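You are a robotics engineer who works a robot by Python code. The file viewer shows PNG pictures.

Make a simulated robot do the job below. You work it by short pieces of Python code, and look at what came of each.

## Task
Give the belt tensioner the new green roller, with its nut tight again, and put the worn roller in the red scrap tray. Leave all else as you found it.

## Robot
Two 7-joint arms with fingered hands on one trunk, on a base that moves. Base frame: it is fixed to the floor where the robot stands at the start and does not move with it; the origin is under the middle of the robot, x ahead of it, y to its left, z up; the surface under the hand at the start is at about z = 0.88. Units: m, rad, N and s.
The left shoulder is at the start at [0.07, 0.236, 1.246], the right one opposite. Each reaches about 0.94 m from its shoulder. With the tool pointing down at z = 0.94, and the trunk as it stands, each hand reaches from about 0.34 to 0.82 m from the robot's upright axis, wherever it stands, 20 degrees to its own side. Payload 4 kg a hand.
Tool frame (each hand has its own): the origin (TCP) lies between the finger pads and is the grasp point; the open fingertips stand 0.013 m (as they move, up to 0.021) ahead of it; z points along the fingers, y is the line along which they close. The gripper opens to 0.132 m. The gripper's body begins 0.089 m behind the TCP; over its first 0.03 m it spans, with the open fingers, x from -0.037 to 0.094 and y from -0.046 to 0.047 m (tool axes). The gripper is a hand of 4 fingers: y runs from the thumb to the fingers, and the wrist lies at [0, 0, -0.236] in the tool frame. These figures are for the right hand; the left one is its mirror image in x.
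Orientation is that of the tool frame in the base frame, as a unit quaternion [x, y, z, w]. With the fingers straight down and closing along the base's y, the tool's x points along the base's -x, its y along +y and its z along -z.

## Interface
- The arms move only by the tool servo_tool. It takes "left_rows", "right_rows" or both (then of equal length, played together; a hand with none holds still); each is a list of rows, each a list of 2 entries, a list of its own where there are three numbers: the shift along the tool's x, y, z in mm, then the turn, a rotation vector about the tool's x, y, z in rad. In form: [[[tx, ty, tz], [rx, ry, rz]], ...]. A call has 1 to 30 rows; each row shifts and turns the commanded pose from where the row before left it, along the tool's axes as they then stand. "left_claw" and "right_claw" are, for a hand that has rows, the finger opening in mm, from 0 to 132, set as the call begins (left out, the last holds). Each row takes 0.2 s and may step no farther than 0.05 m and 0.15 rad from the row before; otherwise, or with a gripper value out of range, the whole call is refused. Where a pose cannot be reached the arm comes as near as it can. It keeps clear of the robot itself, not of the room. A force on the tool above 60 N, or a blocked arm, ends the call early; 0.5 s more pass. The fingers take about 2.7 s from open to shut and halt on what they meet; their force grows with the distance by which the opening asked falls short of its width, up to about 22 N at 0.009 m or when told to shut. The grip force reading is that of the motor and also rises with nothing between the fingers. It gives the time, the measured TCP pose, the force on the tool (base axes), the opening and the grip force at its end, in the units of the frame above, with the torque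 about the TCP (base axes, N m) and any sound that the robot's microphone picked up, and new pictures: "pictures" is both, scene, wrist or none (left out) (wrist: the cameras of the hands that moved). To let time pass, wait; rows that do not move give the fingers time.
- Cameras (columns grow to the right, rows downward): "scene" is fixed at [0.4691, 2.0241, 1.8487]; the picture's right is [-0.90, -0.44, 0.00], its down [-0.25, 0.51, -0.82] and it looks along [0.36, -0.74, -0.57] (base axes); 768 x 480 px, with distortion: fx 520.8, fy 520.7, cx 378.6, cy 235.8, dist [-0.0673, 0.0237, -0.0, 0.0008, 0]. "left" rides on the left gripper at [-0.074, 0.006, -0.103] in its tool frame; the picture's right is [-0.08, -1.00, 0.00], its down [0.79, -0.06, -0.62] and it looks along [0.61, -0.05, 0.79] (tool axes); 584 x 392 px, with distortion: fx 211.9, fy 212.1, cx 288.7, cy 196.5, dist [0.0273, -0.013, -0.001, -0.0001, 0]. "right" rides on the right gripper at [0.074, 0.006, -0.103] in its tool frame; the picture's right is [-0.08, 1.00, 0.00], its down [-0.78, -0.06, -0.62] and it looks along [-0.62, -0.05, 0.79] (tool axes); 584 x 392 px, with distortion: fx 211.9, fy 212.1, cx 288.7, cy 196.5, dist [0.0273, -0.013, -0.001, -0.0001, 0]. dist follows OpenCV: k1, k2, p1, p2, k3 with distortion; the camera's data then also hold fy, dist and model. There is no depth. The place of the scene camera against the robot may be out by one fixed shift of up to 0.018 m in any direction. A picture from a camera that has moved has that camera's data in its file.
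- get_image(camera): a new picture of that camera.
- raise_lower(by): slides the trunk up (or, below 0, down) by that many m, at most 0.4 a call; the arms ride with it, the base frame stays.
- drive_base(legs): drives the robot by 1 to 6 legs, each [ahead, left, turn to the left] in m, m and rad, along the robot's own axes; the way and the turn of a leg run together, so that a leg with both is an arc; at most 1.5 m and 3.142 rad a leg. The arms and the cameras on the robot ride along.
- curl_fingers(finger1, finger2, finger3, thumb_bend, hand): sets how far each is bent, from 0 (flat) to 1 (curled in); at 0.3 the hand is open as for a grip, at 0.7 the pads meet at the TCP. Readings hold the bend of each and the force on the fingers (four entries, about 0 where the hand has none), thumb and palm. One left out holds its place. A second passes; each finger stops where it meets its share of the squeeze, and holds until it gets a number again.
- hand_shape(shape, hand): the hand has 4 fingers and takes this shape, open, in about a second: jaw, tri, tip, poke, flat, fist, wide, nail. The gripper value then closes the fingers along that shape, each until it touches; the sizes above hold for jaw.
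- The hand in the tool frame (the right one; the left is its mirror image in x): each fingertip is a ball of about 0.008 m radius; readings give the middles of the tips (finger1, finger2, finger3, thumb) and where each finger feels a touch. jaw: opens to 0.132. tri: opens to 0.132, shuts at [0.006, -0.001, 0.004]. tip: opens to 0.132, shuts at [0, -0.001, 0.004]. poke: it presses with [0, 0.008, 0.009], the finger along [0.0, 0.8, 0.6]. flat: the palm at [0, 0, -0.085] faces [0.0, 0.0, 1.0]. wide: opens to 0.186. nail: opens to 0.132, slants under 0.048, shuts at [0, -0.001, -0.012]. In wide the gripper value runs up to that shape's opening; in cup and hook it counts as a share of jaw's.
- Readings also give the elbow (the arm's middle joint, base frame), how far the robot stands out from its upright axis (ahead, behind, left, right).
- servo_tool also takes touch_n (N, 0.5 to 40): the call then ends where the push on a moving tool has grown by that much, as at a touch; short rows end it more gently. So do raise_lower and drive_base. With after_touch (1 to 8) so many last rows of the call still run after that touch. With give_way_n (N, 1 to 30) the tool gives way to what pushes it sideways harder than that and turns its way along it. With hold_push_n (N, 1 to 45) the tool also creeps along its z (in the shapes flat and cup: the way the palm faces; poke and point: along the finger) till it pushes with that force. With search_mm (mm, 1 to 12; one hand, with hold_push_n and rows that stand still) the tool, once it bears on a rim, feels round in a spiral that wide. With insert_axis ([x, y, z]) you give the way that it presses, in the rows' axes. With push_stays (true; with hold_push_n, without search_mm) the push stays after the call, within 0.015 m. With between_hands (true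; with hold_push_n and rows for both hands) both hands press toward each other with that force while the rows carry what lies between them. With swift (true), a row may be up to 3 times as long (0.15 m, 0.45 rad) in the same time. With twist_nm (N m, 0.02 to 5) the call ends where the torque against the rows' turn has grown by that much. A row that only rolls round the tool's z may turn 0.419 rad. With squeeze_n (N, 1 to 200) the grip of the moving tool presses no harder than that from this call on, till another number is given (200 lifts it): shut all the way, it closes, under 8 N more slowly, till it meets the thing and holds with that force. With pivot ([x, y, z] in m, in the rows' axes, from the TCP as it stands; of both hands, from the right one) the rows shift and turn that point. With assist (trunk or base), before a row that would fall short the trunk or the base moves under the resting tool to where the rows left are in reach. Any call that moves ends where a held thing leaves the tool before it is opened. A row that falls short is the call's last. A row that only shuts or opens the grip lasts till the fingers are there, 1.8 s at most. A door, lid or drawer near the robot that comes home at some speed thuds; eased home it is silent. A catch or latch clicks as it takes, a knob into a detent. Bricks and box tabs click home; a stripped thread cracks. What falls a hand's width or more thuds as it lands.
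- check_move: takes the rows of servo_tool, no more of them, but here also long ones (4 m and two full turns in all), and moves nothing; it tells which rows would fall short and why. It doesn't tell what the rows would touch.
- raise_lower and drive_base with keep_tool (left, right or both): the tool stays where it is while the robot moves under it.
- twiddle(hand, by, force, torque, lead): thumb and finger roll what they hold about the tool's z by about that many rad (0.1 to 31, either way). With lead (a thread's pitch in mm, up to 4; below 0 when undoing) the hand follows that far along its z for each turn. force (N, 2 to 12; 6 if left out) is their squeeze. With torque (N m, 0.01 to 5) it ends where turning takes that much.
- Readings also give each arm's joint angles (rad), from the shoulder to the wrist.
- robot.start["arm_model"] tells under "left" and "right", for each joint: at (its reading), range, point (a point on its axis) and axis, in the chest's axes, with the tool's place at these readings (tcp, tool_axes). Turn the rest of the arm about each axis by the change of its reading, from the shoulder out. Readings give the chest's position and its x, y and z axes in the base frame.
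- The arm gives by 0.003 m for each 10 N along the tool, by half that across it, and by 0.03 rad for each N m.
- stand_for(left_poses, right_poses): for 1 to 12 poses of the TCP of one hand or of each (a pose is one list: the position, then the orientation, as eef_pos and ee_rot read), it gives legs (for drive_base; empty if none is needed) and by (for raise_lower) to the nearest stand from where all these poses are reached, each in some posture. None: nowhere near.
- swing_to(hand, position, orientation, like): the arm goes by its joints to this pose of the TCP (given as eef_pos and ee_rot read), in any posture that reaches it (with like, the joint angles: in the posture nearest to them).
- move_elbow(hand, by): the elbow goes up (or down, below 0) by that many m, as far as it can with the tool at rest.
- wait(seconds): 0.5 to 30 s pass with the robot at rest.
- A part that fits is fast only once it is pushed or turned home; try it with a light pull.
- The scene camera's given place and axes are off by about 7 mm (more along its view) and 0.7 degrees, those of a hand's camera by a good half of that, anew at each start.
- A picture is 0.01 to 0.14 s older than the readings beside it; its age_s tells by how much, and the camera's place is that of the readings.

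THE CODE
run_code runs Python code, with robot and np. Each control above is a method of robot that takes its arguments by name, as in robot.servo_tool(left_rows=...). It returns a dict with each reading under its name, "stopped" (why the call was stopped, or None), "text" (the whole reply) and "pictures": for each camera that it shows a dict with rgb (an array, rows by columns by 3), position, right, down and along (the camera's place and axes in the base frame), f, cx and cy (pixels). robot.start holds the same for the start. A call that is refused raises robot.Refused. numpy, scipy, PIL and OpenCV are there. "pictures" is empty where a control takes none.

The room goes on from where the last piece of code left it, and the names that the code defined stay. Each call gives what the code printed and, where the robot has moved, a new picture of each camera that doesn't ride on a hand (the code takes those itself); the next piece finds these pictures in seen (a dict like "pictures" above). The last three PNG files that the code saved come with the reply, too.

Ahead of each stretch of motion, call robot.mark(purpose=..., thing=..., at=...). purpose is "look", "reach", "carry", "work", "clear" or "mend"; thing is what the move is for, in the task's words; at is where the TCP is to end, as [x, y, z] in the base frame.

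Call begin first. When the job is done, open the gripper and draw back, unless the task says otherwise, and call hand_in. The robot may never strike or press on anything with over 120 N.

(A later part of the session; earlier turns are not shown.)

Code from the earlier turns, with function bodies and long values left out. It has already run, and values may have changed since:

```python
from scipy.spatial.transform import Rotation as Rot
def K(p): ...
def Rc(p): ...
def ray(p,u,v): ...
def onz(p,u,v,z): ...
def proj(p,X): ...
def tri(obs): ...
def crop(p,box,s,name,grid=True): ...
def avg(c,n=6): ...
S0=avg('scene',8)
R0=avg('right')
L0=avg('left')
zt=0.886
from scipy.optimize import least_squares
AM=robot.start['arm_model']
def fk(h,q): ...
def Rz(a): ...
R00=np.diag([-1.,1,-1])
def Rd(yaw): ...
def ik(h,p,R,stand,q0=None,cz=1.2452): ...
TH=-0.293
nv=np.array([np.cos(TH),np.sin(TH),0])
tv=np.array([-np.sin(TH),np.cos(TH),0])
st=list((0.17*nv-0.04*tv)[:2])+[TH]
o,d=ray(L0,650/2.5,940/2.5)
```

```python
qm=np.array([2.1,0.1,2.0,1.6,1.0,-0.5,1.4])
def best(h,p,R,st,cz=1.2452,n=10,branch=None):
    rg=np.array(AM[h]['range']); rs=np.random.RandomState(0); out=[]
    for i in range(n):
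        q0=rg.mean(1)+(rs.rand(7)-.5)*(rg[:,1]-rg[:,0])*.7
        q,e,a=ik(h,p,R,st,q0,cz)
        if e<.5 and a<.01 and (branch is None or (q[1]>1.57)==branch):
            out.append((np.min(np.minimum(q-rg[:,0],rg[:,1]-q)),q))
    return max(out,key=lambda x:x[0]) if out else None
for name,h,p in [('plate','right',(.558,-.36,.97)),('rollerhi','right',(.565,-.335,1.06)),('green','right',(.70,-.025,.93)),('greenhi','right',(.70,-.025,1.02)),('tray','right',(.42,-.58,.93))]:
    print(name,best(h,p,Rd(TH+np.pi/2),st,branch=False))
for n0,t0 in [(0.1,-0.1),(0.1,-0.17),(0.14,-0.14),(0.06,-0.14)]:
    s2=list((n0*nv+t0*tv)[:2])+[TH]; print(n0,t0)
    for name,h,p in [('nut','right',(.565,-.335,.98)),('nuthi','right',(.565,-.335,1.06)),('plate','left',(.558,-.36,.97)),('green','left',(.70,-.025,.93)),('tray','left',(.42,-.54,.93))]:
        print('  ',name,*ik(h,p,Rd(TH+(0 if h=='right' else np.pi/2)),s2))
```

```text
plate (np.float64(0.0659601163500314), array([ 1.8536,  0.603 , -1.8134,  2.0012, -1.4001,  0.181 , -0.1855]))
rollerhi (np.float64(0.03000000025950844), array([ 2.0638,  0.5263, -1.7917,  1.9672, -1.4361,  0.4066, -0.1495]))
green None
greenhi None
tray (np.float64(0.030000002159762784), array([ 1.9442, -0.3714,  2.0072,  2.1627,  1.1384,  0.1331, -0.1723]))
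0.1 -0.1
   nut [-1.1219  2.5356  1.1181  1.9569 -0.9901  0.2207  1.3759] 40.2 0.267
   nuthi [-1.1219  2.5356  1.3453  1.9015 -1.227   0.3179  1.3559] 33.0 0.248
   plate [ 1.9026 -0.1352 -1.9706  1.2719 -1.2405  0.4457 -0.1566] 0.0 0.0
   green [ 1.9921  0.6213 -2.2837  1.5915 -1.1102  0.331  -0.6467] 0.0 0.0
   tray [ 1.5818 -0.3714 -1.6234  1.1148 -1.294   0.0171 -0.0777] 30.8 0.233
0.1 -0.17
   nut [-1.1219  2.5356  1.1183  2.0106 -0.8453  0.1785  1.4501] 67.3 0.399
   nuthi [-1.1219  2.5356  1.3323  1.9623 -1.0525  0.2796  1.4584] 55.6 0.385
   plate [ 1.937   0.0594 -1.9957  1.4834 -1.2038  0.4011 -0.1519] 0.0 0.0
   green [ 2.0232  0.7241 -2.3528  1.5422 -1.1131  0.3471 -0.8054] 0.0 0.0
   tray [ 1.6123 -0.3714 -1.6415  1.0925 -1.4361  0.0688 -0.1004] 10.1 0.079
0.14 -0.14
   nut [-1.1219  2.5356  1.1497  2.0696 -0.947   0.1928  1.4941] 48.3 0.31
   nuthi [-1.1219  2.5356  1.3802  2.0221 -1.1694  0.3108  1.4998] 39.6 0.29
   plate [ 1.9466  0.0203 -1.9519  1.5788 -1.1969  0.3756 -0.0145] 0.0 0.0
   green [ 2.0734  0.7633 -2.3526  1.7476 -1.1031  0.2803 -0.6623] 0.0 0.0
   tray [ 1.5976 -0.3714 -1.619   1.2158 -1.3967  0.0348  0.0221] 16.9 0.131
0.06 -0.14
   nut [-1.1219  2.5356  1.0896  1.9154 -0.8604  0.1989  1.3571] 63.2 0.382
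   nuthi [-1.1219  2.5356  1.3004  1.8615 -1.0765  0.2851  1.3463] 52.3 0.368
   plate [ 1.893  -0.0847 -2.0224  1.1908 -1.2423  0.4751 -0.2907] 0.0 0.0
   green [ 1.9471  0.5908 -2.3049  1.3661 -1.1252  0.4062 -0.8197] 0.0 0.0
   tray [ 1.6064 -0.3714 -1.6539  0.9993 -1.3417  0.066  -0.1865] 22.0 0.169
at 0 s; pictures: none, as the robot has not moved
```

```python
import time
def ikm(h,p,R,stand,q0,cz=1.2452):
    Rb=Rz(stand[2]); c=np.array([stand[0],stand[1],cz])+Rb@np.array([.005,0,0])
    pl=Rb.T@(np.array(p)-c); Rl=Rb.T@R
    m=AM[h]; rg=np.array(m['range']); mid=rg.mean(1); hf=(rg[:,1]-rg[:,0])/2
    def f(q):
        a,B=fk(h,q); mg=hf-np.abs(q-mid)
        return np.r_[(a-pl)*300,Rot.from_matrix(B@Rl.T).as_rotvec()*60,0.3*np.exp(-mg/.25)]
    s=least_squares(f,np.array(q0,float),max_nfev=40)
    e=f(s.x); return s.x,np.linalg.norm(e[:3])/.3,np.min(hf-np.abs(s.x-mid))
qn=[2.0,0.2,-2.0,1.6,-1.1,0.4,0]
t0_=time.time()
for s2,cz in [((0,-.42,0),1.245),((0.04,-.38,-.1),1.245),((0.04,-.38,-.1),1.32),((0.05,-.3,-.29),1.245),((0.05,-.3,-.29),1.32),((0.08,-.28,-.29),1.32),((0.08,-.28,-.29),1.38),((0.05,-.25,-.4),1.32)]:
    out=[]
    for name,h,p in [('nut','right',(.565,-.335,.98)),('nuthi','right',(.565,-.335,1.04)),('plate','left',(.558,-.36,.97)),('rhi','left',(.565,-.335,1.06)),('green','left',(.70,-.025,.93)),('tray','left',(.40,-.55,.93)),('trayhi','left',(.40,-.55,1.0))]:
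        q,e,mg=ikm(h,p,Rd(s2[2]+(np.pi/2)),s2,qn,cz); out.append(f'{name} {e:.0f}mm {mg:.2f}')
    print(s2,cz,out)
print(time.time()-t0_)
def pose(p,R): return list(map(float,p))+list(map(float,Rot.from_matrix(R).as_quat()))
r=robot.stand_for(left_poses=[pose(p,Rd(TH+np.pi/2)) for p in [(.558,-.36,.97),(.565,-.335,1.06),(.70,-.025,.93),(.40,-.55,.93),(.40,-.55,1.0)]],right_poses=[pose(p,Rd(TH)) for p in [(.565,-.335,.98),(.565,-.335,1.04)]])
print(r['text'])
```

```text
(0, -0.42, 0) 1.245 ['nut 0mm 0.21', 'nuthi 0mm 0.20', 'plate 0mm 0.40', 'rhi 0mm 0.35', 'green 0mm 0.14', 'tray 0mm 0.19', 'trayhi 0mm 0.21']
(0.04, -0.38, -0.1) 1.245 ['nut 0mm 0.24', 'nuthi 0mm 0.24', 'plate 0mm 0.41', 'rhi 0mm 0.38', 'green 0mm 0.25', 'tray 0mm 0.18', 'trayhi 0mm 0.20']
(0.04, -0.38, -0.1) 1.32 ['nut 0mm 0.23', 'nuthi 0mm 0.24', 'plate 0mm 0.42', 'rhi 0mm 0.40', 'green 0mm 0.32', 'tray 0mm 0.16', 'trayhi 0mm 0.18']
(0.05, -0.3, -0.29) 1.245 ['nut 0mm 0.21', 'nuthi 0mm 0.21', 'plate 0mm 0.41', 'rhi 0mm 0.38', 'green 0mm 0.21', 'tray 0mm 0.17', 'trayhi 0mm 0.18']
(0.05, -0.3, -0.29) 1.32 ['nut 0mm 0.20', 'nuthi 0mm 0.21', 'plate 0mm 0.42', 'rhi 0mm 0.40', 'green 0mm 0.31', 'tray 0mm 0.15', 'trayhi 0mm 0.16']
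(0.08, -0.28, -0.29) 1.32 ['nut 0mm 0.29', 'nuthi 0mm 0.30', 'plate 0mm 0.43', 'rhi 0mm 0.42', 'green 0mm 0.30', 'tray 0mm 0.08', 'trayhi 0mm 0.09']
(0.08, -0.28, -0.29) 1.38 ['nut 0mm 0.28', 'nuthi 0mm 0.29', 'plate 0mm 0.43', 'rhi 0mm 0.42', 'green 0mm 0.38', 'tray 0mm 0.08', 'trayhi 0mm 0.08']
(0.05, -0.25, -0.4) 1.32 ['nut 0mm 0.17', 'nuthi 0mm 0.18', 'plate 0mm 0.41', 'rhi 0mm 0.39', 'green 0mm 0.29', 'tray 0mm 0.15', 'trayhi 0mm 0.16']
7.232067584991455
legs: [[0.15, -0.3, 0.0], [0.0, 0.0, -0.262]]
by: 0.0
at 0 s; pictures: scene
```

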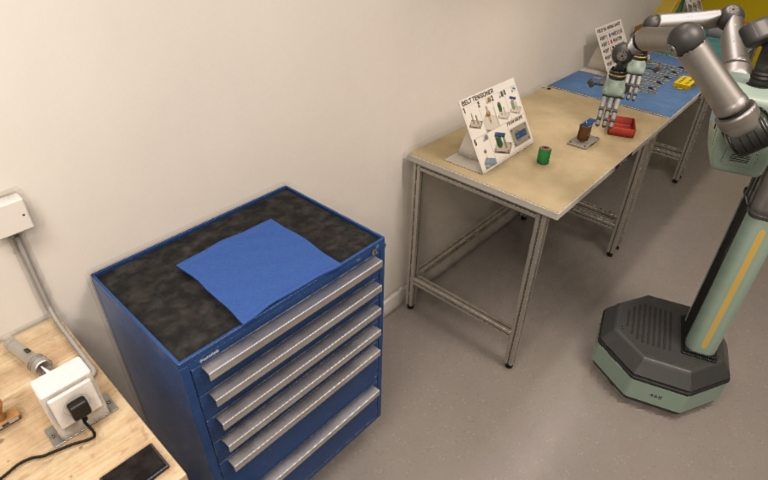

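```python
print('crate',[onz(L0,u/2.5,v/2.5,0) for u,v in [(760,595),(862,622),(895,778)]])
print('left thing',[onz(L0,u/2.5,v/2.5,0) for u,v in [(200,422),(0,565)]])
print('base',[onz(L0,u/2.5,v/2.5,0.1) for u,v in [(650,260),(572,340),(828,365),(580,430)]])
st=(0.09,-0.31,-0.25)
for name,h,p in [('nut','right',(.565,-.335,.98)),('nuthi','right',(.565,-.335,1.04)),('plate','left',(.558,-.36,.97)),('rhi','left',(.565,-.335,1.06)),('green','left',(.70,-.025,.93)),('tray','left',(.40,-.55,.93)),('trayhi','left',(.40,-.55,1.0))]:
    print(name,*ikm(h,p,Rd(st[2]+(np.pi/2 if h=='left' else 0)),st,qn))
qa=np.array(AM['right']['at']); qb,_,_=ikm('right',(.53,-.42,1.08),Rd(st[2]),st,qn)
for s in np.linspace(0,1,11):
    p,R=fk('right',qa+(qb-qa)*s); print(round(s,1),p+[0,0,1.245],R[:,2])
```

```text
crate [array([-0.8564, -0.257 ,  0.    ]), array([-0.9732, -0.6466,  0.    ]), array([-2.1822, -1.1076,  0.    ])]
left thing [array([-0.2852,  1.3125,  0.    ]), array([-0.9098,  2.2753,  0.    ])]
base [array([0.2504, 0.1081, 0.1   ]), array([0.0689, 0.2817, 0.1   ]), array([ 0.0552, -0.2963,  0.1   ]), array([-0.1641,  0.2849,  0.1   ])]
nut [ 2.0689 -0.1126 -2.0247  1.6073 -1.0365  0.479   1.7359] 0.0011326815983239225 0.28882548490716764
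nuthi [ 2.2154 -0.1043 -2.0195  1.611  -1.0159  0.6225  1.7455] 0.0010727066050989205 0.2971039972004832
plate [ 2.1102  0.2879 -2.1285  1.955  -1.0253  0.3422  0.0436] 0.0001642466047409985 0.4371604294140061
rhi [ 2.3387  0.3571 -2.1405  1.9828 -1.0461  0.5531 -0.0064] 0.00028145674336655226 0.42000400209818545
green [ 2.0469  1.0122 -2.2818  1.6562 -1.2564  0.2194 -0.9809] 0.0016637253022282119 0.20963128473978454
tray [ 1.9086 -0.2844 -1.8743  1.6757 -1.1397  0.2846  0.4008] 0.004449416894286443 0.11700098294317796
trayhi [ 2.1213 -0.2586 -1.8404  1.7145 -1.0759  0.4697  0.4473] 0.0036097489471525715 0.1428404332322728
0.0 [ 0.4164 -0.5179  1.0913] [ 0.0049 -0.0028 -1.    ]
0.1 [ 0.4038 -0.5132  1.0566] [ 0.0994  0.2103 -0.9726]
0.2 [ 0.4165 -0.4678  1.02  ] [ 0.1672  0.4236 -0.8903]
0.3 [ 0.4465 -0.3892  1.0005] [ 0.1768  0.6098 -0.7726]
0.4 [ 0.4771 -0.2898  1.0061] [ 0.1144  0.7438 -0.6586]
0.5 [ 0.4921 -0.1845  1.0314] [-0.0058  0.806  -0.592 ]
0.6 [ 0.4846 -0.0886  1.0616] [-0.1434  0.7853 -0.6023]
0.7 [ 0.4605 -0.0155  1.0817] [-0.2446  0.6808 -0.6904]
0.8 [0.4361 0.0256 1.0848] [-0.2624  0.5019 -0.8242]
0.9 [0.429  0.0308 1.0778] [-0.1758  0.2668 -0.9476]
1.0 [0.4485 0.0023 1.0798] [ 0.  0. -1.]
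at 0 s; pictures: none, as the robot has not moved
```

```python
robot.mark(purpose="reach",thing="belt tensioner",at=[0.545,-0.45,1.13])
r=robot.drive_base(legs=[[0.13,-0.293,-0.25]])
print(r['text'])
L1=avg('left',4);R1=avg('right',4)
crop(L1,(0,0,584,392),2.5,'l.png');crop(R1,(0,0,584,392),2.5,'r.png')
```

```text
t: 2.7
left_eef_pos: [0.5565, -0.452, 1.1294]
left_ee_rot: [0.124, 0.992, 0.002, -0.001]
left_wrist_force: [0.0, 0.9, 0.2]
left_torque: [0.04, -0.02, 0.0]
left_grip_width: 0.1316
left_gripper_force: 0.1
left_shape: jaw
left_bend: [0.3, 0.3, 0.3, 0.3]
left_finger forces: [0.0, 0.0, 0.1, 0.0, 0.1, 0.0]
left_fingertips: [[-0.0236, 0.0742, 0.0054], [0.0008, 0.0741, 0.0051], [0.0231, 0.0746, 0.0049], [-0.0002, -0.075, 0.0042]]
left_joint angles: [2.388, 0.072, -2.025, 1.655, -1.115, 0.778, -1.566]
left_elbow: [0.4555, -0.1651, 1.4904]
right_eef_pos: [0.375, -0.9231, 1.0866]
right_ee_rot: [0.124, 0.992, 0.001, -0.002]
right_wrist_force: [-0.6, -0.2, -1.1]
right_torque: [0.04, 0.01, -0.01]
right_grip_width: 0.132
right_gripper_force: 0.0
right_shape: jaw
right_bend: [0.3, 0.3, 0.3, 0.3]
right_finger forces: [0.1, 0.0, 0.0, 0.0, 0.1, 0.1]
right_fingertips: [[0.023, 0.0733, 0.004], [-0.0001, 0.0729, 0.0048], [-0.0228, 0.0744, 0.0043], [0.0002, -0.0752, 0.004]]
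right_joint angles: [-0.136, 2.197, 0.031, 1.813, -1.272, 0.569, 0.386]
right_elbow: [0.088, -0.8461, 1.4445]
trunk travel left (down, up): [-0.725, 0.215]
robot x, y, heading: [0.0892, -0.3113, -0.249]
stands out: [0.586, 0.288, 0.304, 0.61]
chest position: [0.0945, -0.3165, 1.2459]
chest axes: [[0.9696, -0.2445, -0.0033], [0.2445, 0.9696, 0.0032], [0.0025, -0.0039, 1.0]]
at 3 s; pictures: scene, l.png, r.png
```

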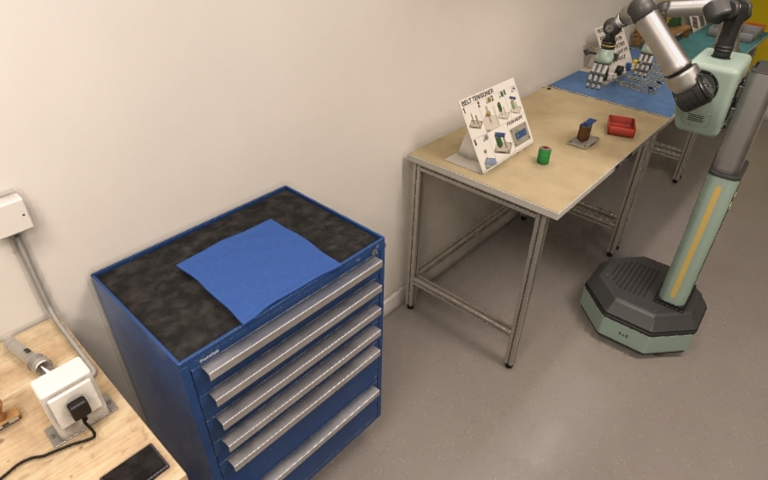

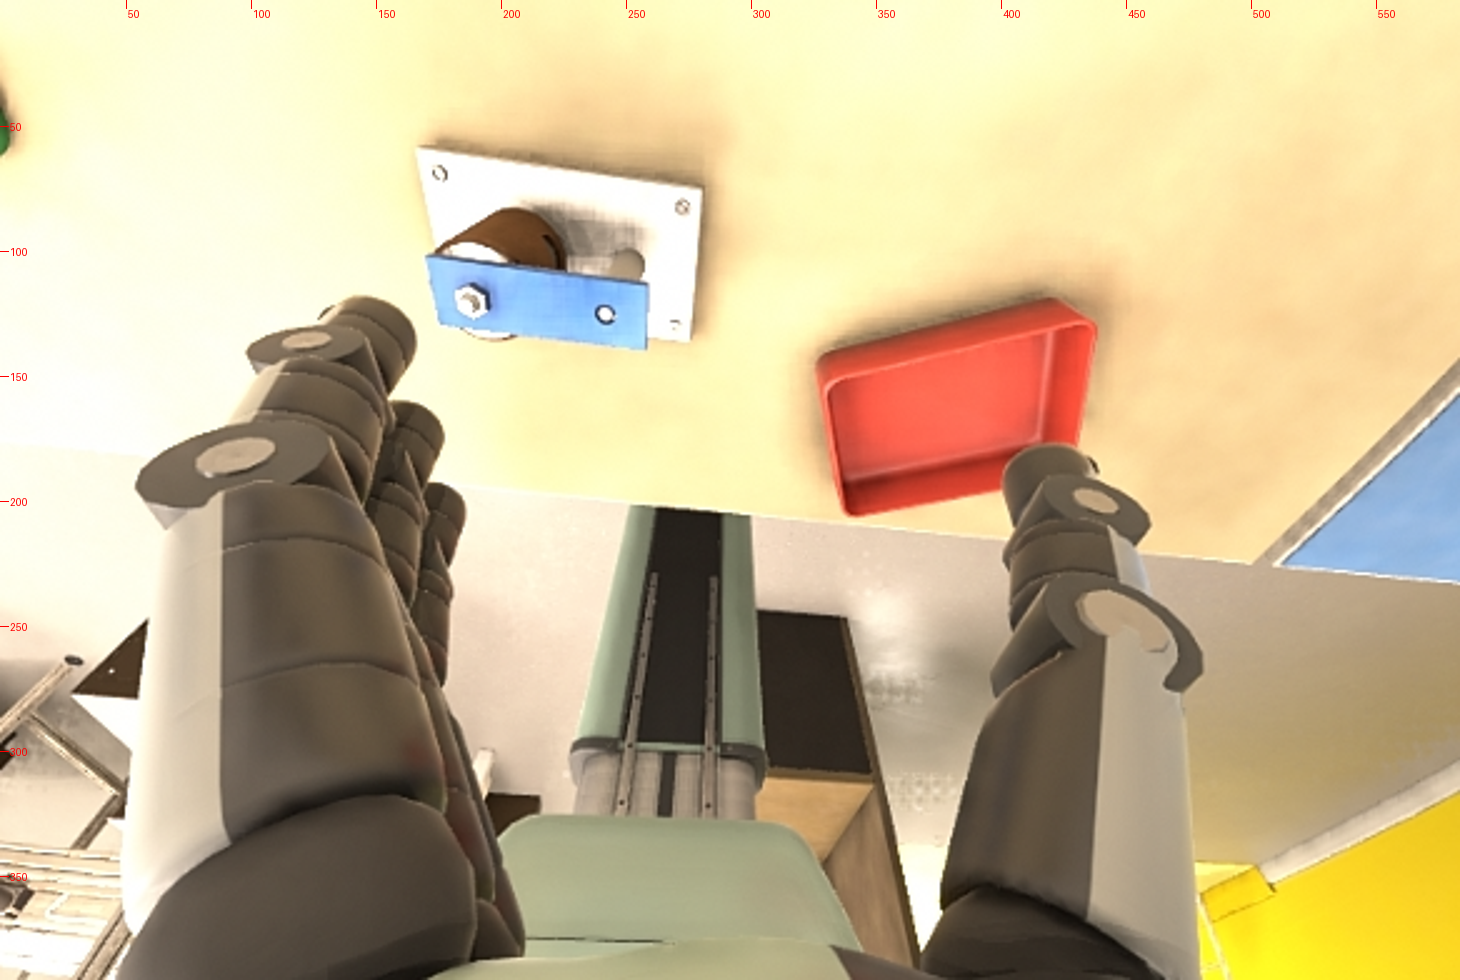

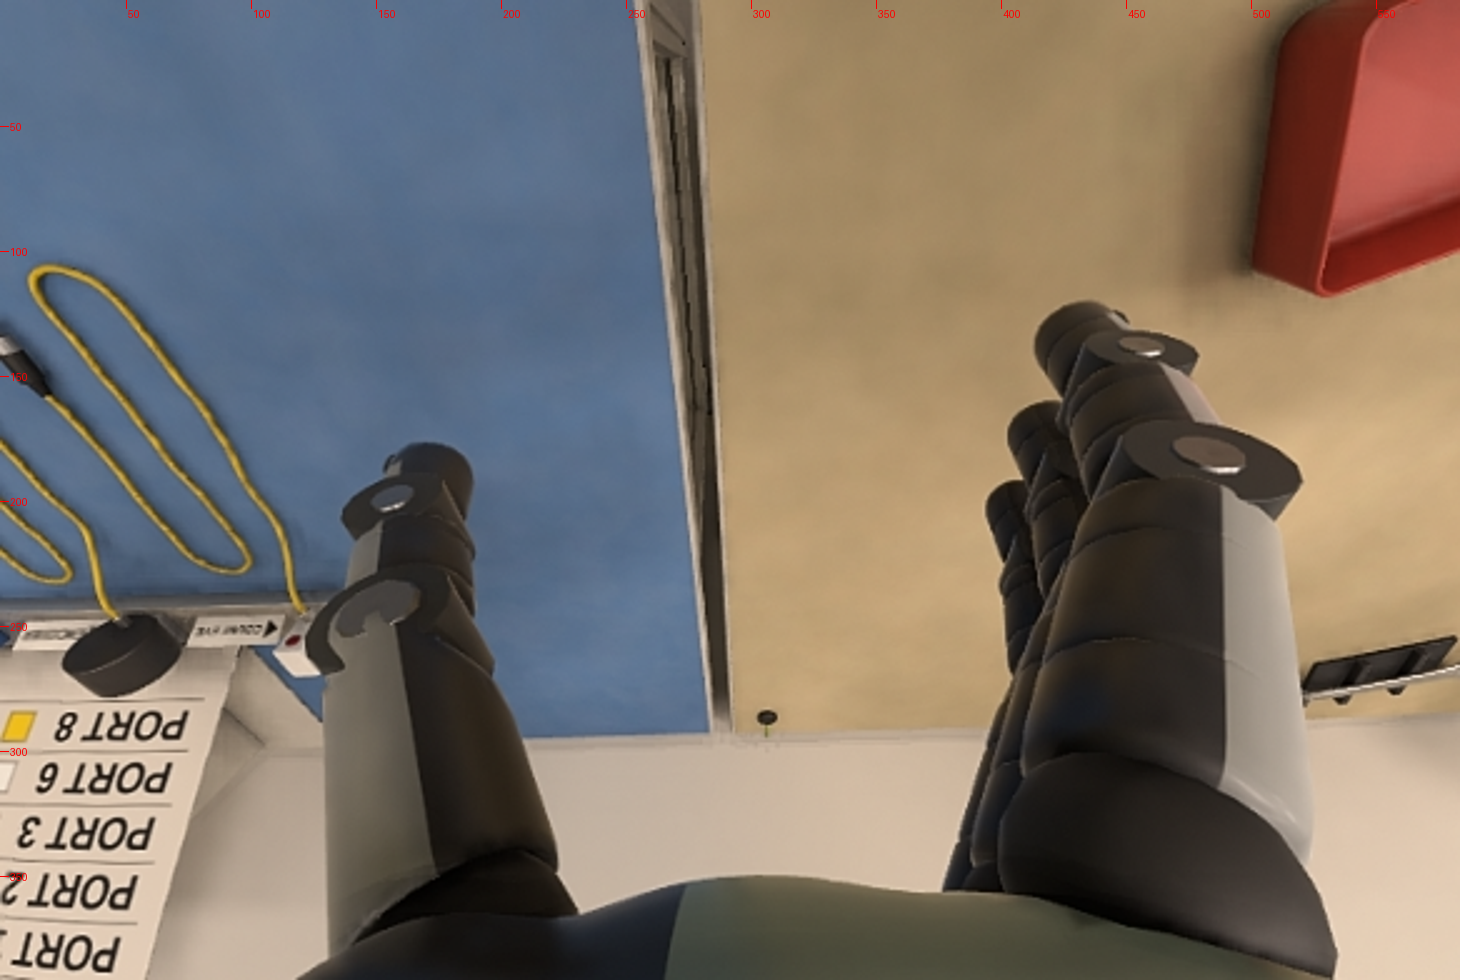

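```python
L1=avg('left',8)
crop(L1,(160,50,290,150),10,'a.png')
crop(L1,(176,107,202,133),36,'b.png')
```

```text
at 3 s; pictures: a.png, b.png
```

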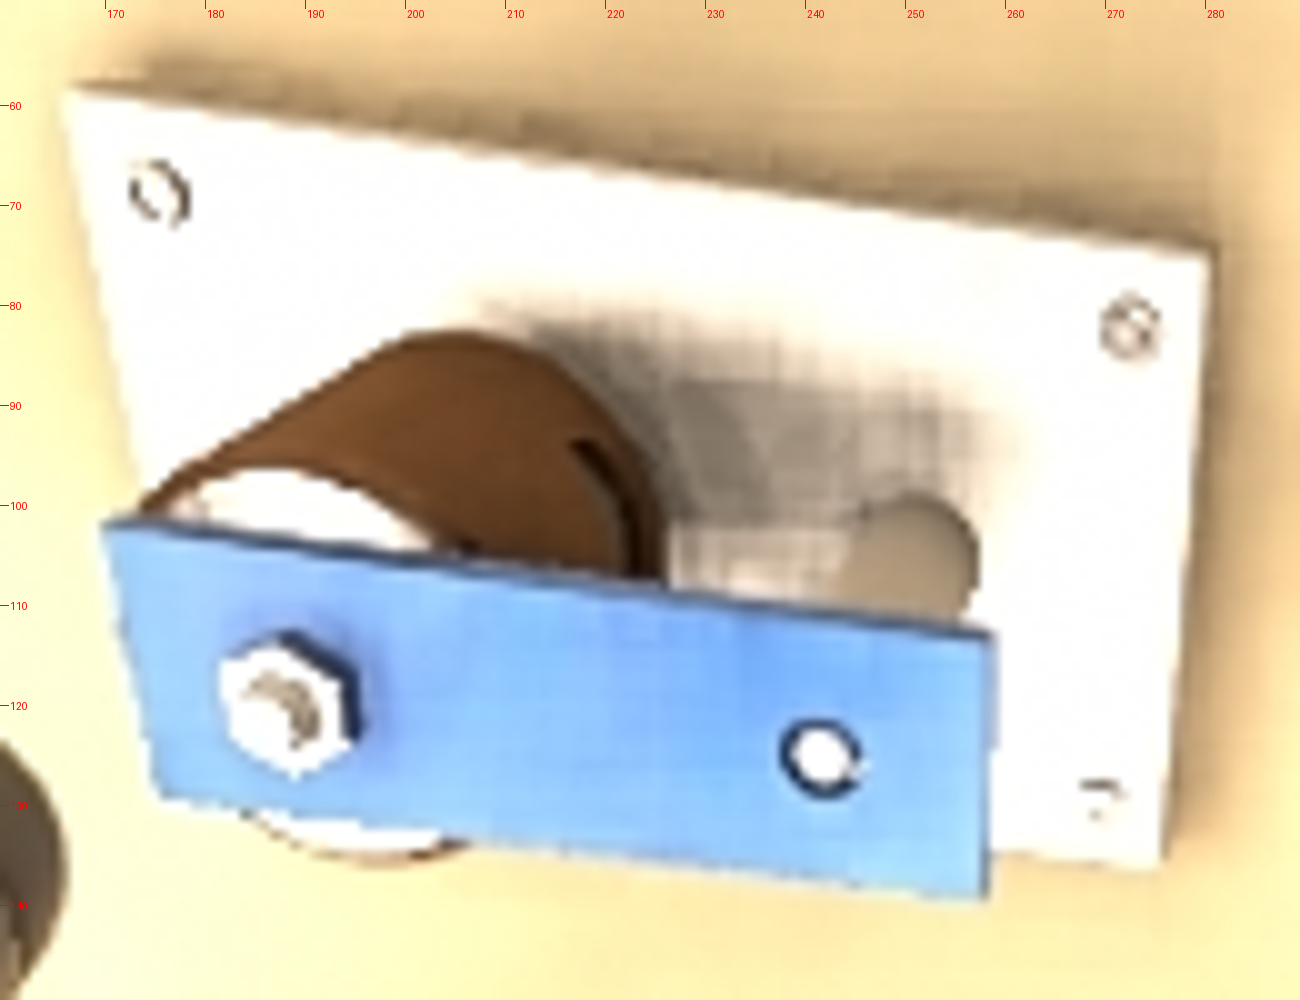

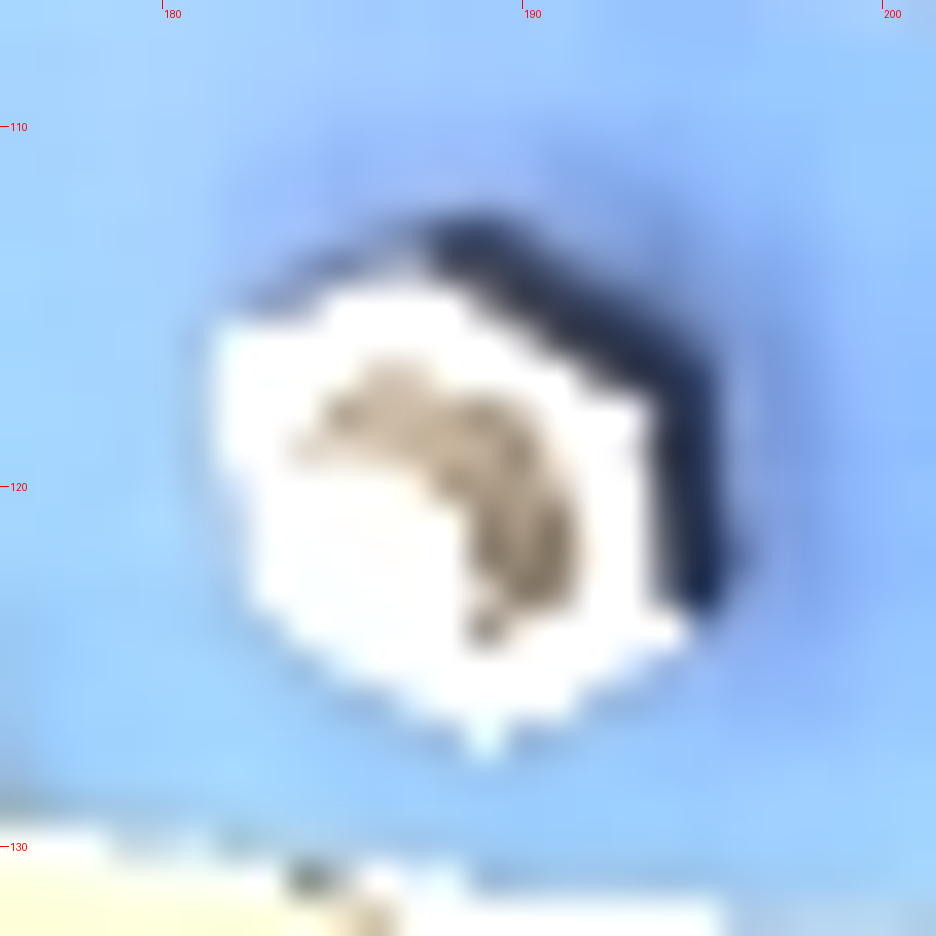

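```python
print('screw NR',tri([(L1,269.5,129.5),(L0,557,98)]),tri([(L1,269.5,129.5),(R0,367.5,153)]))
print('screw FR',tri([(L1,272.5,82.2),(R0,350.5,188.3)]))
print('corner FL',onz(L1,165.7,58,.897),onz(L1,280.5,75,.897),onz(L1,275.5,136,.897))
print('blue NL',tri([(L1,175.3,129),(L0,577.5,59.5)]))
print('blue FR',tri([(L1,258.6,113.2),(R0,376.8,214.3)]))
print('blue NR',tri([(L1,258,139.3),(R0,387,196)]))
for z in (.965,.97):
    print(z,'blue',[onz(L1,*q,z) for q in [(169.7,102.2),(258.6,113.2),(258,139.3),(175.3,129)]],'pin',onz(L1,241.6,125.3,z))
hexv=[(181.3,115.6),(187,113.8),(193.5,117.8),(194.3,124.2),(189,127.3),(182.4,123)]
H=np.array([onz(L1,*q,.975) for q in hexv]); c=H.mean(0); print(c,np.linalg.norm(H-c,axis=1),np.degrees(np.arctan2((H-c)[:,1],(H-c)[:,0]))%60)
for nm,p,h in (('L',L1,'left'),('R',R1,'right')):
    Rt=Rot.from_quat(r[h+'_ee_rot']).as_matrix(); pt=np.array(r[h+'_eef_pos'])
    print(nm,proj(p,[pt+Rt@np.array(t) for t in r[h+'_fingertips']]), Rt.T@(p['position']-pt))
```

```text
screw NR (array([ 0.5097, -0.4135,  0.8985]), [0.0012022024536462745, 0.001202202453646153]) (array([ 0.5077, -0.4092,  0.8919]), [0.0031666661718623332, 0.0031666661718622972])
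screw FR (array([ 0.574 , -0.4285,  0.8911]), [0.0036082292999251625, 0.0036082292999251773])
corner FL [ 0.6267 -0.2991  0.897 ] [ 0.5826 -0.4454  0.897 ] [ 0.4982 -0.4205  0.897 ]
blue NL (array([ 0.5582, -0.3123,  0.9776]), [0.00047206779804132747, 0.0004720677980411729])
blue FR (array([ 0.5585, -0.4135,  0.975 ]), [0.0036618288794744223, 0.0036618288794743486])
blue NR (array([ 0.5273, -0.4052,  0.9746]), [0.0028431622556033564, 0.0028431622556032363])
0.965 blue [array([ 0.5862, -0.3143,  0.965 ]), array([ 0.5568, -0.4152,  0.965 ]), array([ 0.5244, -0.4058,  0.965 ]), array([ 0.5551, -0.3047,  0.965 ])] pin [ 0.5459 -0.3901  0.965 ]
0.97 blue [array([ 0.587 , -0.3172,  0.97  ]), array([ 0.5582, -0.4162,  0.97  ]), array([ 0.5264, -0.407 ,  0.97  ]), array([ 0.5565, -0.3077,  0.97  ])] pin [ 0.5475 -0.3915  0.97  ]
[ 0.5653 -0.331   0.975 ] [0.0083 0.0077 0.0081 0.0078 0.0085 0.0083] [38.5388 41.4763 42.4859 44.4709 42.0357 43.2018]
L [[152.2313 137.6782]
 [165.0661 176.3587]
 [173.5053 204.4778]
 [404.1385 191.4044]] [-0.0755  0.0049 -0.1047]
R [[424.2437 138.437 ]
 [410.4756 174.917 ]
 [403.6245 204.2758]
 [169.0028 191.1608]] [ 0.074   0.0053 -0.1034]
at 3 s; pictures: none, as the robot has not moved
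```

```python
from scipy.spatial.transform import Slerp
ST={'r':r}
def upd(x):
    if 'left_eef_pos' in x: ST['r']=x
    return x
def cur(h):
    x=ST['r']; return np.array(x[h+'_eef_pos']),Rot.from_quat(x[h+'_ee_rot']).as_matrix()
def torows(p0,R0_,poses):
    rows=[];p,R=p0,R0_
    for q,Q in poses:
        rows.append([list(map(float,R.T@(q-p)*1000)),list(map(float,Rot.from_matrix(R.T@Q).as_rotvec()))]); p,R=q,Q
    return rows
def path(p0,R0_,wps,R1=None,step=.035,rstep=.12,n=None,rot_span=(0,1),round_=0.02):
    pts=np.array([p0]+[np.array(w,float) for w in wps])
    # rounded polyline
    dense=[pts[0]]
    for i in range(1,len(pts)-1):
        a,b,c=pts[i-1],pts[i],pts[i+1]; la=np.linalg.norm(b-a);lc=np.linalg.norm(c-b); rr=min(round_,la*.5,lc*.5)
        s=b+(a-b)/la*rr;e=b+(c-b)/lc*rr
        for u in np.linspace(0,1,9): dense.append((1-u)**2*s+2*u*(1-u)*b+u*u*e)
    dense.append(pts[-1]); dense=np.array(dense)
    L=np.r_[0,np.cumsum(np.linalg.norm(np.diff(dense,axis=0),axis=1))]
    R1=R0_ if R1 is None else R1
    rv=Rot.from_matrix(R1@R0_.T).as_rotvec(); ang=np.linalg.norm(rv)/(rot_span[1]-rot_span[0])
    if n is None: n=int(max(2,np.ceil(max(L[-1]/step,ang/rstep)*1.25)))
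    w=np.ones(n)
    if n>=4: w[0]=w[-1]=.45
    if n>=8: w[1]=w[-2]=.85
    S=np.cumsum(w)/w.sum(); out=[]
    for s in S:
        q=np.array([np.interp(s*L[-1],L,dense[:,k]) for k in range(3)]) if L[-1]>1e-9 else pts[-1]
        u=np.clip((s-rot_span[0])/(rot_span[1]-rot_span[0]),0,1)
        out.append((q,Rot.from_rotvec(rv*u).as_matrix()@R0_))
    return out
def mk(h,wps,R1=None,**k):
    p,R=cur(h); return torows(p,R,path(p,R,wps,R1,**k))
def show(x,hs=('left','right')):
    print('t',x.get('t'),'stopped:',x['stopped'])
    for h in hs:
        R=Rot.from_quat(x[h+'_ee_rot']).as_matrix()
        print(h,x[h+'_eef_pos'],'yaw %.1f'%np.degrees(np.arctan2(-R[1,0],-R[0,0])),'z',R[:,2],'F',x[h+'_wrist_force'],'T',x[h+'_torque'],'w',x[h+'_grip_width'],'gf',x[h+'_gripper_force'],'ff',x[h+'_finger forces'],'q',x[h+'_joint angles'])
    std=('t:','left_','right_','trunk travel','robot x','stands out','chest ')
    for l in x['text'].split('\n'):
        if not l.startswith(std) or 'touch' in l or 'mean' in l: print('  >',l)
def go(h,wps,R1=None,claw=None,extra=None,**k):
    a={h+'_rows':mk(h,wps,R1,**k)}
    if claw is not None: a[h+'_claw']=claw
    a.update(extra or {})
    x=upd(robot.servo_tool(**a)); show(x,(h,)); return x
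YP=np.radians(73.3); av=np.array([np.cos(YP),np.sin(YP),0]); bv=np.array([np.sin(YP),-np.cos(YP),0])
NUT=np.array([.567,-.3345,.98])
WL=NUT+av*.24; WL[2]=1.09
rows=mk('left',[WL],Rd(YP))
print(robot.check_move(left_rows=rows)['text'])
robot.mark(purpose="reach",thing="blue plate of the belt tensioner",at=list(map(float,WL)))
x=go('left',[WL],Rd(YP),claw=70)
L2=avg('left',4); crop(L2,(0,0,584,392),2.5,'l.png')
```

```text
every row is in reach
left fingertips at the last pose, as now bent (base frame): [[0.571, -0.06, 1.086], [0.564, -0.082, 1.086], [0.558, -0.104, 1.086], [0.708, -0.124, 1.087]]
t 6.9 stopped: None
left [0.6358, -0.1024, 1.0912] yaw 73.2 z [-0.0056  0.0008 -1.    ] F [-0.4, -0.1, -0.3] T [-0.03, 0.06, 0.01] w 0.0696 gf 0.1 ff [0.0, 0.0, 0.0, 0.0, 0.0, 0.0] q [2.515, 0.883, -2.353, 1.937, -1.393, 0.517, -0.745]
  > left joints allow a turn about the tool's z of: [2.269, -3.665]
at 7 s; pictures: scene, l.png
```

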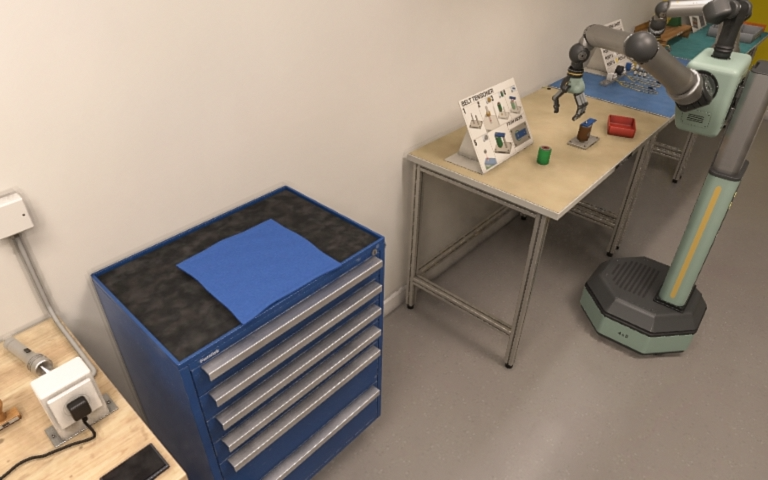

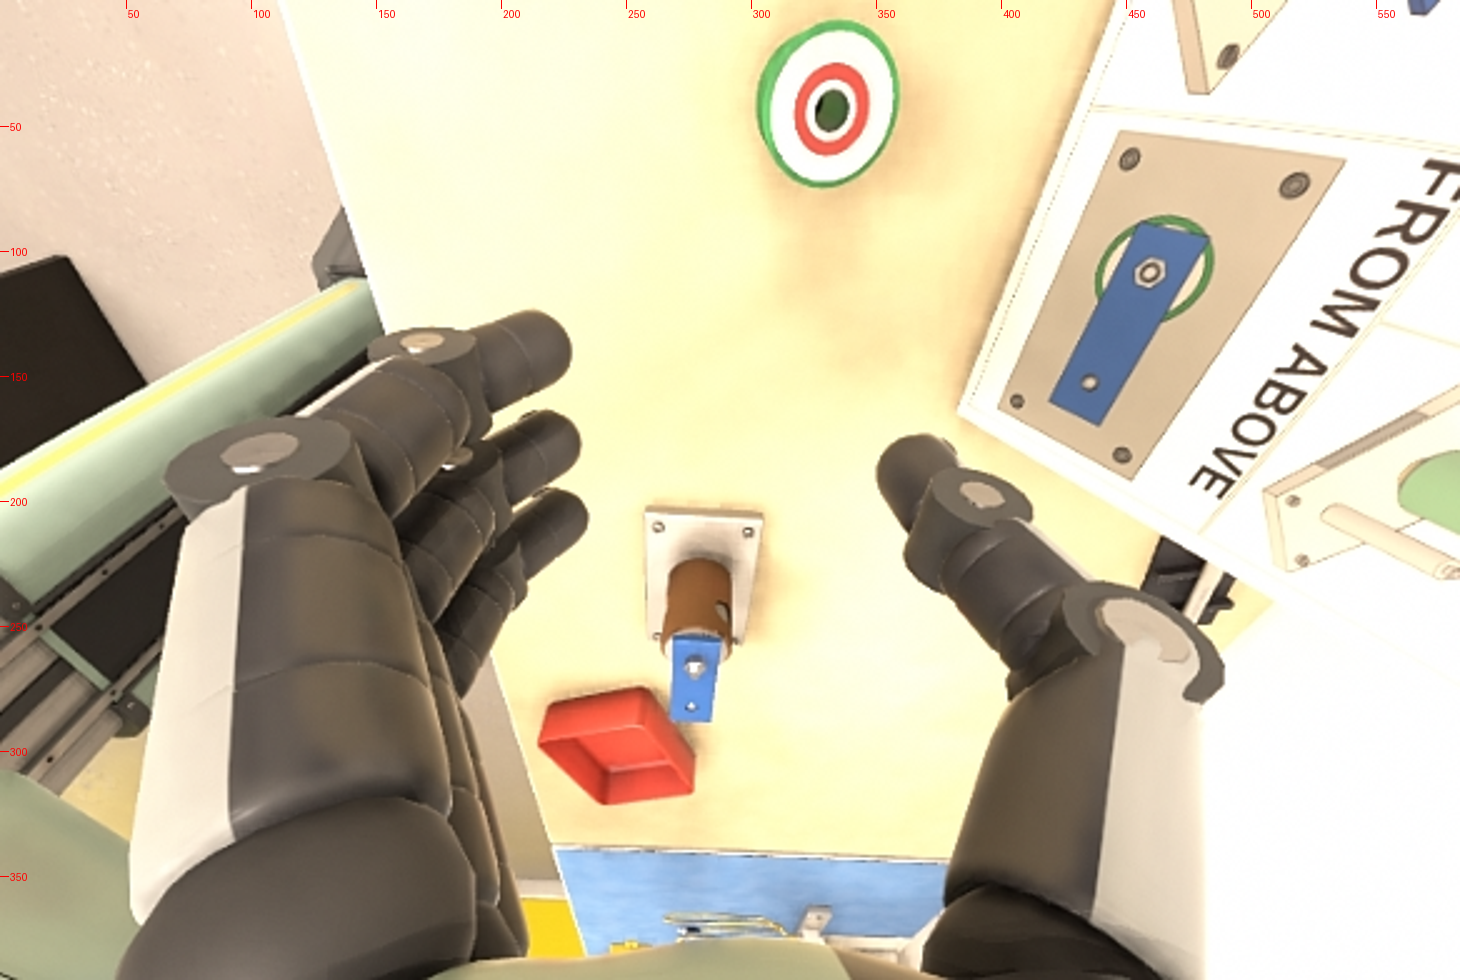

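```python
YN=np.radians(-18)
A=np.array([NUT[0],NUT[1],1.09])
rows=mk('right',[A,NUT],Rd(YN))
print(len(rows),robot.check_move(right_rows=rows)['text'])
st=tuple(ST['r']['robot x, y, heading'])
for tgt in [(0.545,-0.40,1.10),(0.567,-0.3345,1.10)]:
    qb,e,mg=ikm('right',tgt,Rd(YN),st,qn); print(qb,e,mg)
crop(L2,(245,190,320,300),9,'a.png')
crop(L2,(290,0,375,85),10,'b.png')
```

```text
26 right hand would fall short: row 15, 16, 17, 18, 19, 20, 21, 22, 26 (row 15: joint 2, 5 at its end (1 is at the shoulder); short by 0.03 m and 0.0 rad; another posture of the arm reaches the last pose; with assist the robot looks for a place from which the rows are in reach)
right fingertips at the last pose, as now bent (base frame): [[0.568, -0.257, 0.976], [0.589, -0.264, 0.976], [0.611, -0.271, 0.976], [0.543, -0.405, 0.977]]
[ 2.3861  0.0735 -2.0591  1.7692 -0.9889  0.7203  1.7753] 0.00023017748262751253 0.47495021849148444
[ 2.3482 -0.1082 -2.0263  1.5677 -1.0087  0.776   1.7878] 0.0011571439488554118 0.29322422992109964
at 7 s; pictures: scene, a.png, b.png
```

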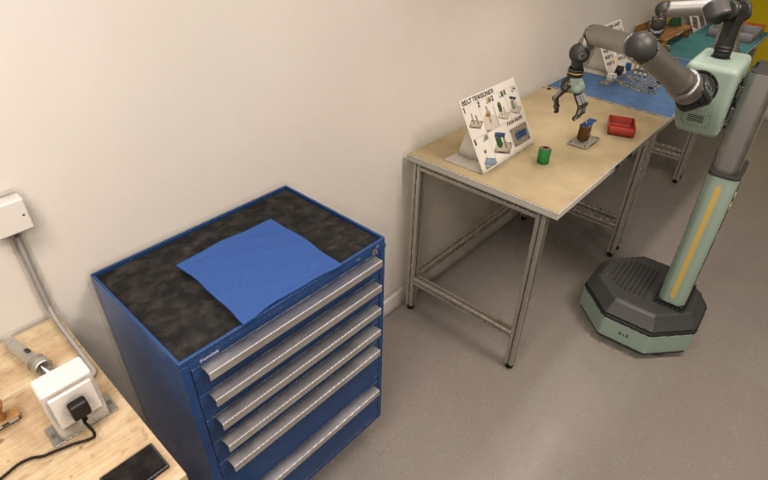

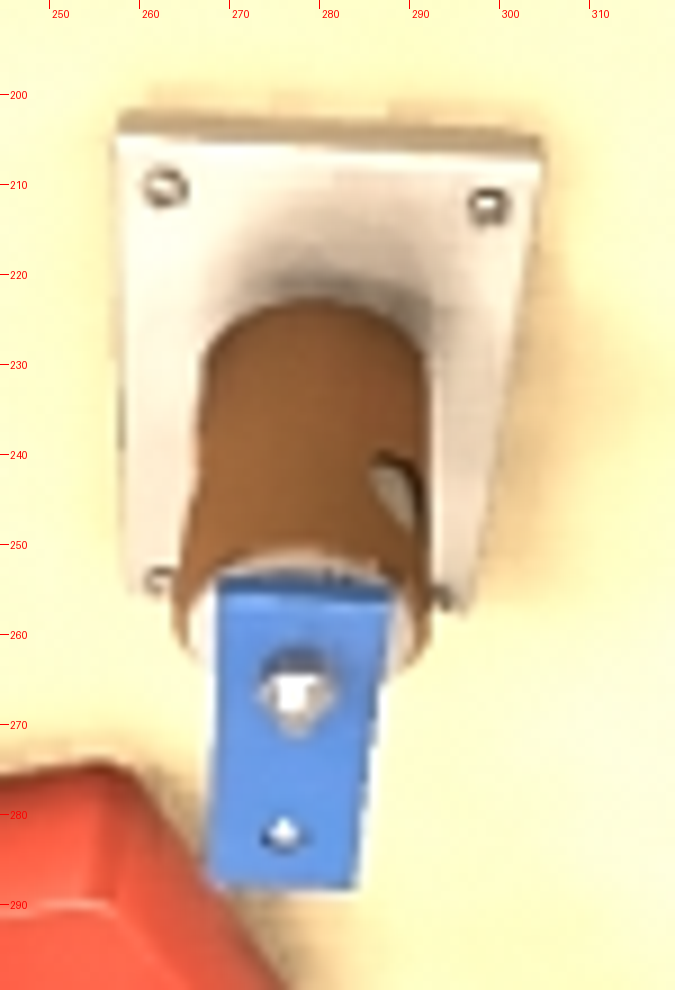

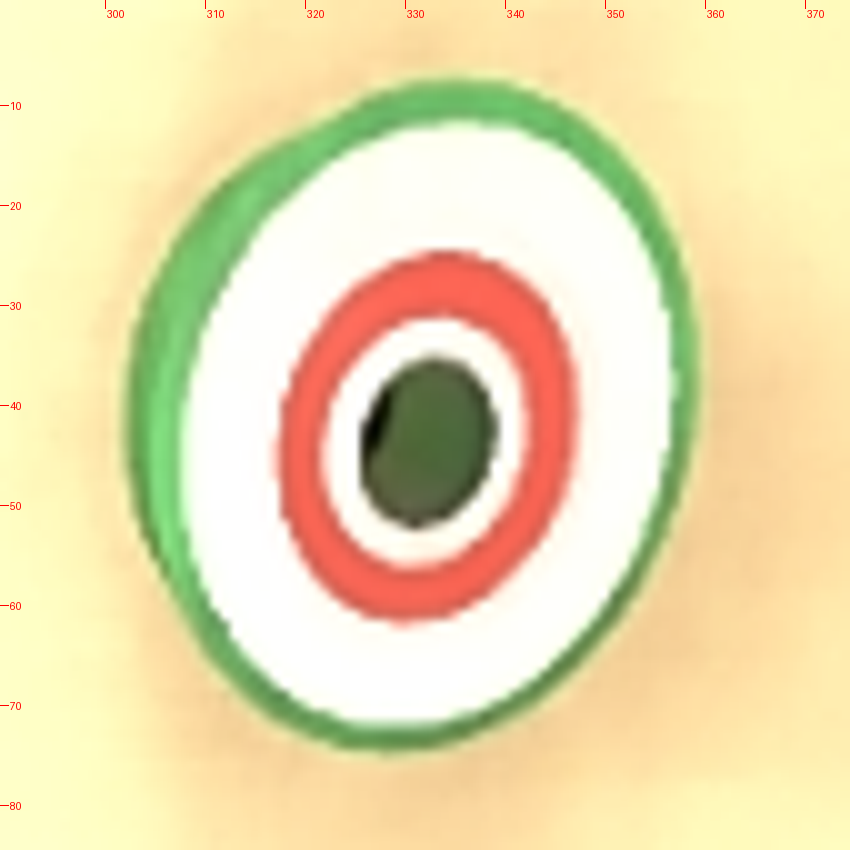

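```python
A=np.array([0.556,-0.37,1.10])
qb,e,mg=ikm('right',A,Rd(YN),st,qn)
robot.mark(purpose="reach",thing="nut",at=list(map(float,A)))
x=upd(robot.hand_shape(shape='nail',hand='right')); show(x,('right',)); print(x['right_fingertips'])
try:
    x=upd(robot.swing_to(hand='right',position=list(map(float,A)),orientation=list(map(float,Rot.from_matrix(Rd(YN)).as_quat())),like=list(map(float,qb)))); show(x)
except robot.Refused as e: print('refused',e)
R2=avg('right',4); crop(R2,(0,0,584,392),2.5,'r.png')
```

```text
t 7.8 stopped: None
right [0.3744, -0.92, 1.0883] yaw -14.1 z [-0.002   0.0002 -1.    ] F [0.6, 0.2, -0.6] T [0.0, -0.01, -0.05] w 0.1321 gf 0.0 ff [0.0, 0.1, 0.0, 0.1, 0.0, 0.0] q [-0.136, 2.197, 0.03, 1.812, -1.272, 0.567, 0.382]
[[0.0235, 0.0997, -0.0106], [-0.0001, 0.0729, 0.0048], [-0.0235, 0.1002, -0.0103], [-0.0001, -0.076, 0.0044]]
t 14.2 stopped: None
left [0.6354, -0.1004, 1.0899] yaw 73.2 z [-0.0044 -0.0008 -1.    ] F [0.1, -0.2, 0.4] T [-0.04, -0.04, 0.0] w 0.0696 gf 0.0 ff [0.1, 0.0, 0.1, 0.0, 0.0, 0.0] q [2.525, 0.878, -2.365, 1.941, -1.382, 0.52, -0.74]
right [0.5558, -0.3686, 1.1] yaw -18.1 z [-0.0017  0.0023 -1.    ] F [-0.4, -0.5, 0.7] T [-0.02, 0.02, 0.02] w 0.132 gf 0.1 ff [0.1, 0.0, 0.0, 0.0, 0.0, 0.0] q [2.346, 0.005, -1.997, 1.686, -1.052, 0.721, 1.773]
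at 14 s; pictures: scene, r.png
```

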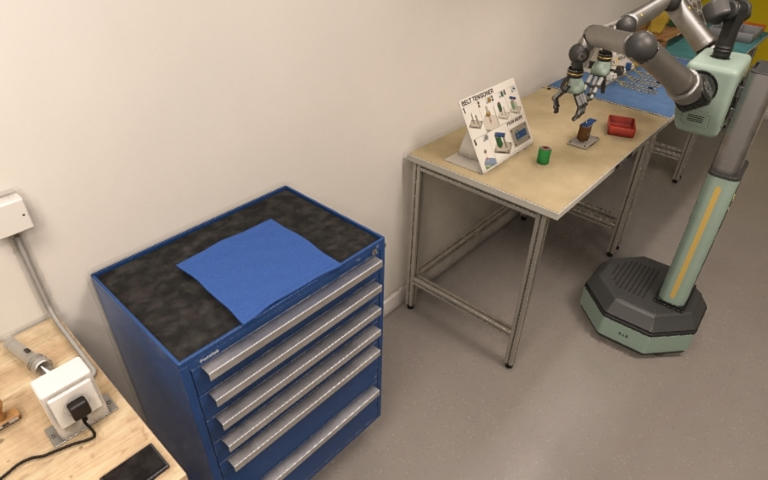

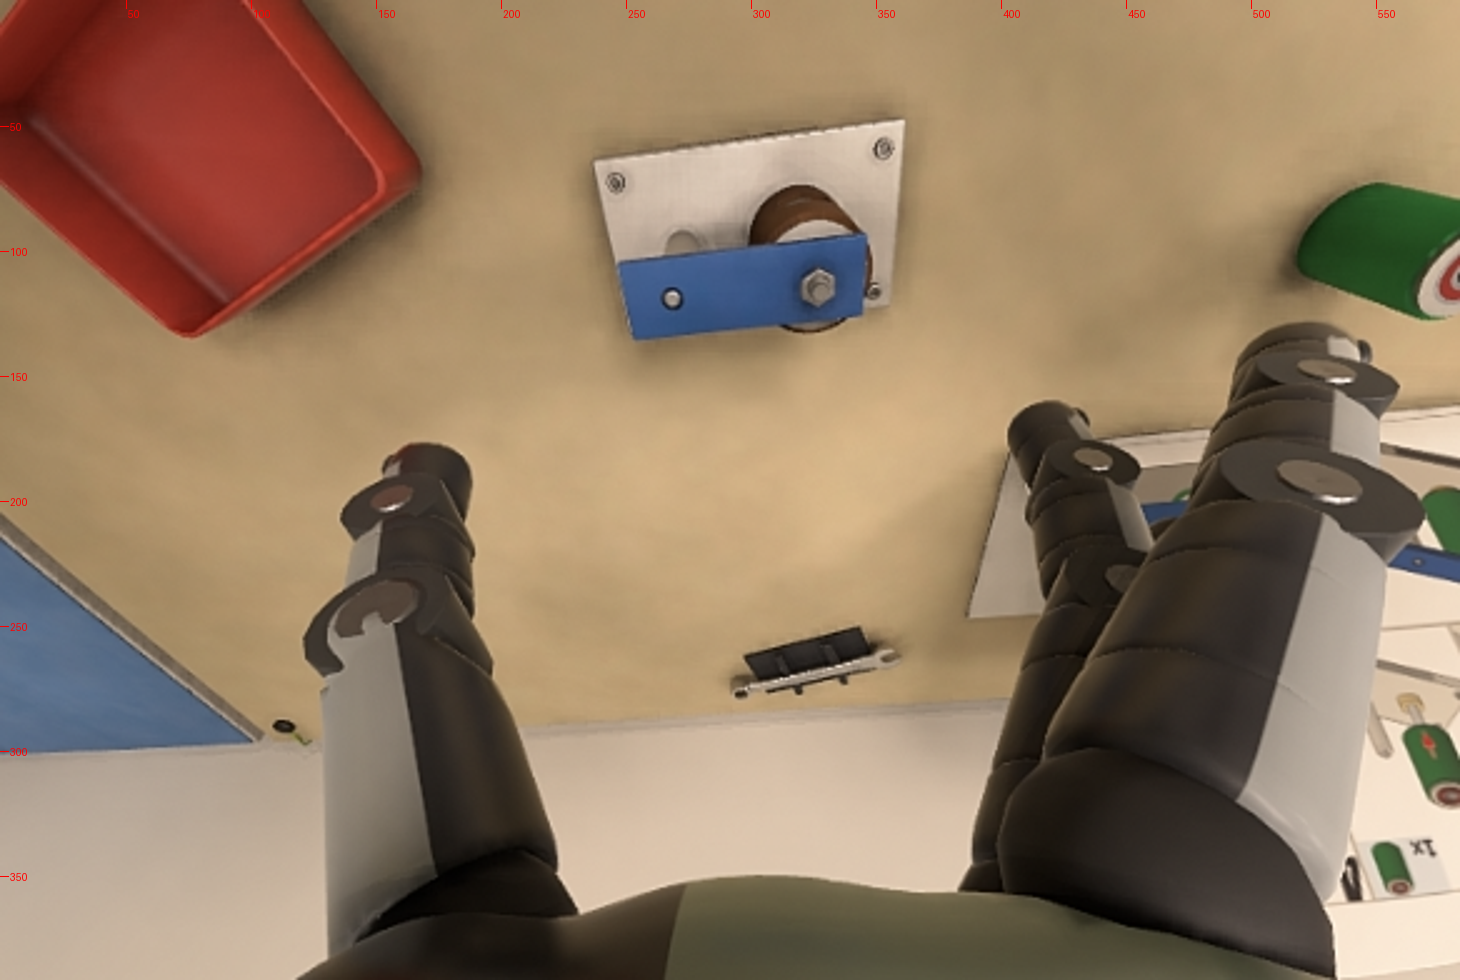

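```python
R2=avg('right',8); r2=ST['r']
crop(R2,(230,40,370,145),9,'a.png')
crop(R2,(314,102,340,128),36,'b.png')
crop(R2,(285,240,370,290),14,'c.png')
```

```text
at 14 s; pictures: a.png, b.png, c.png
```

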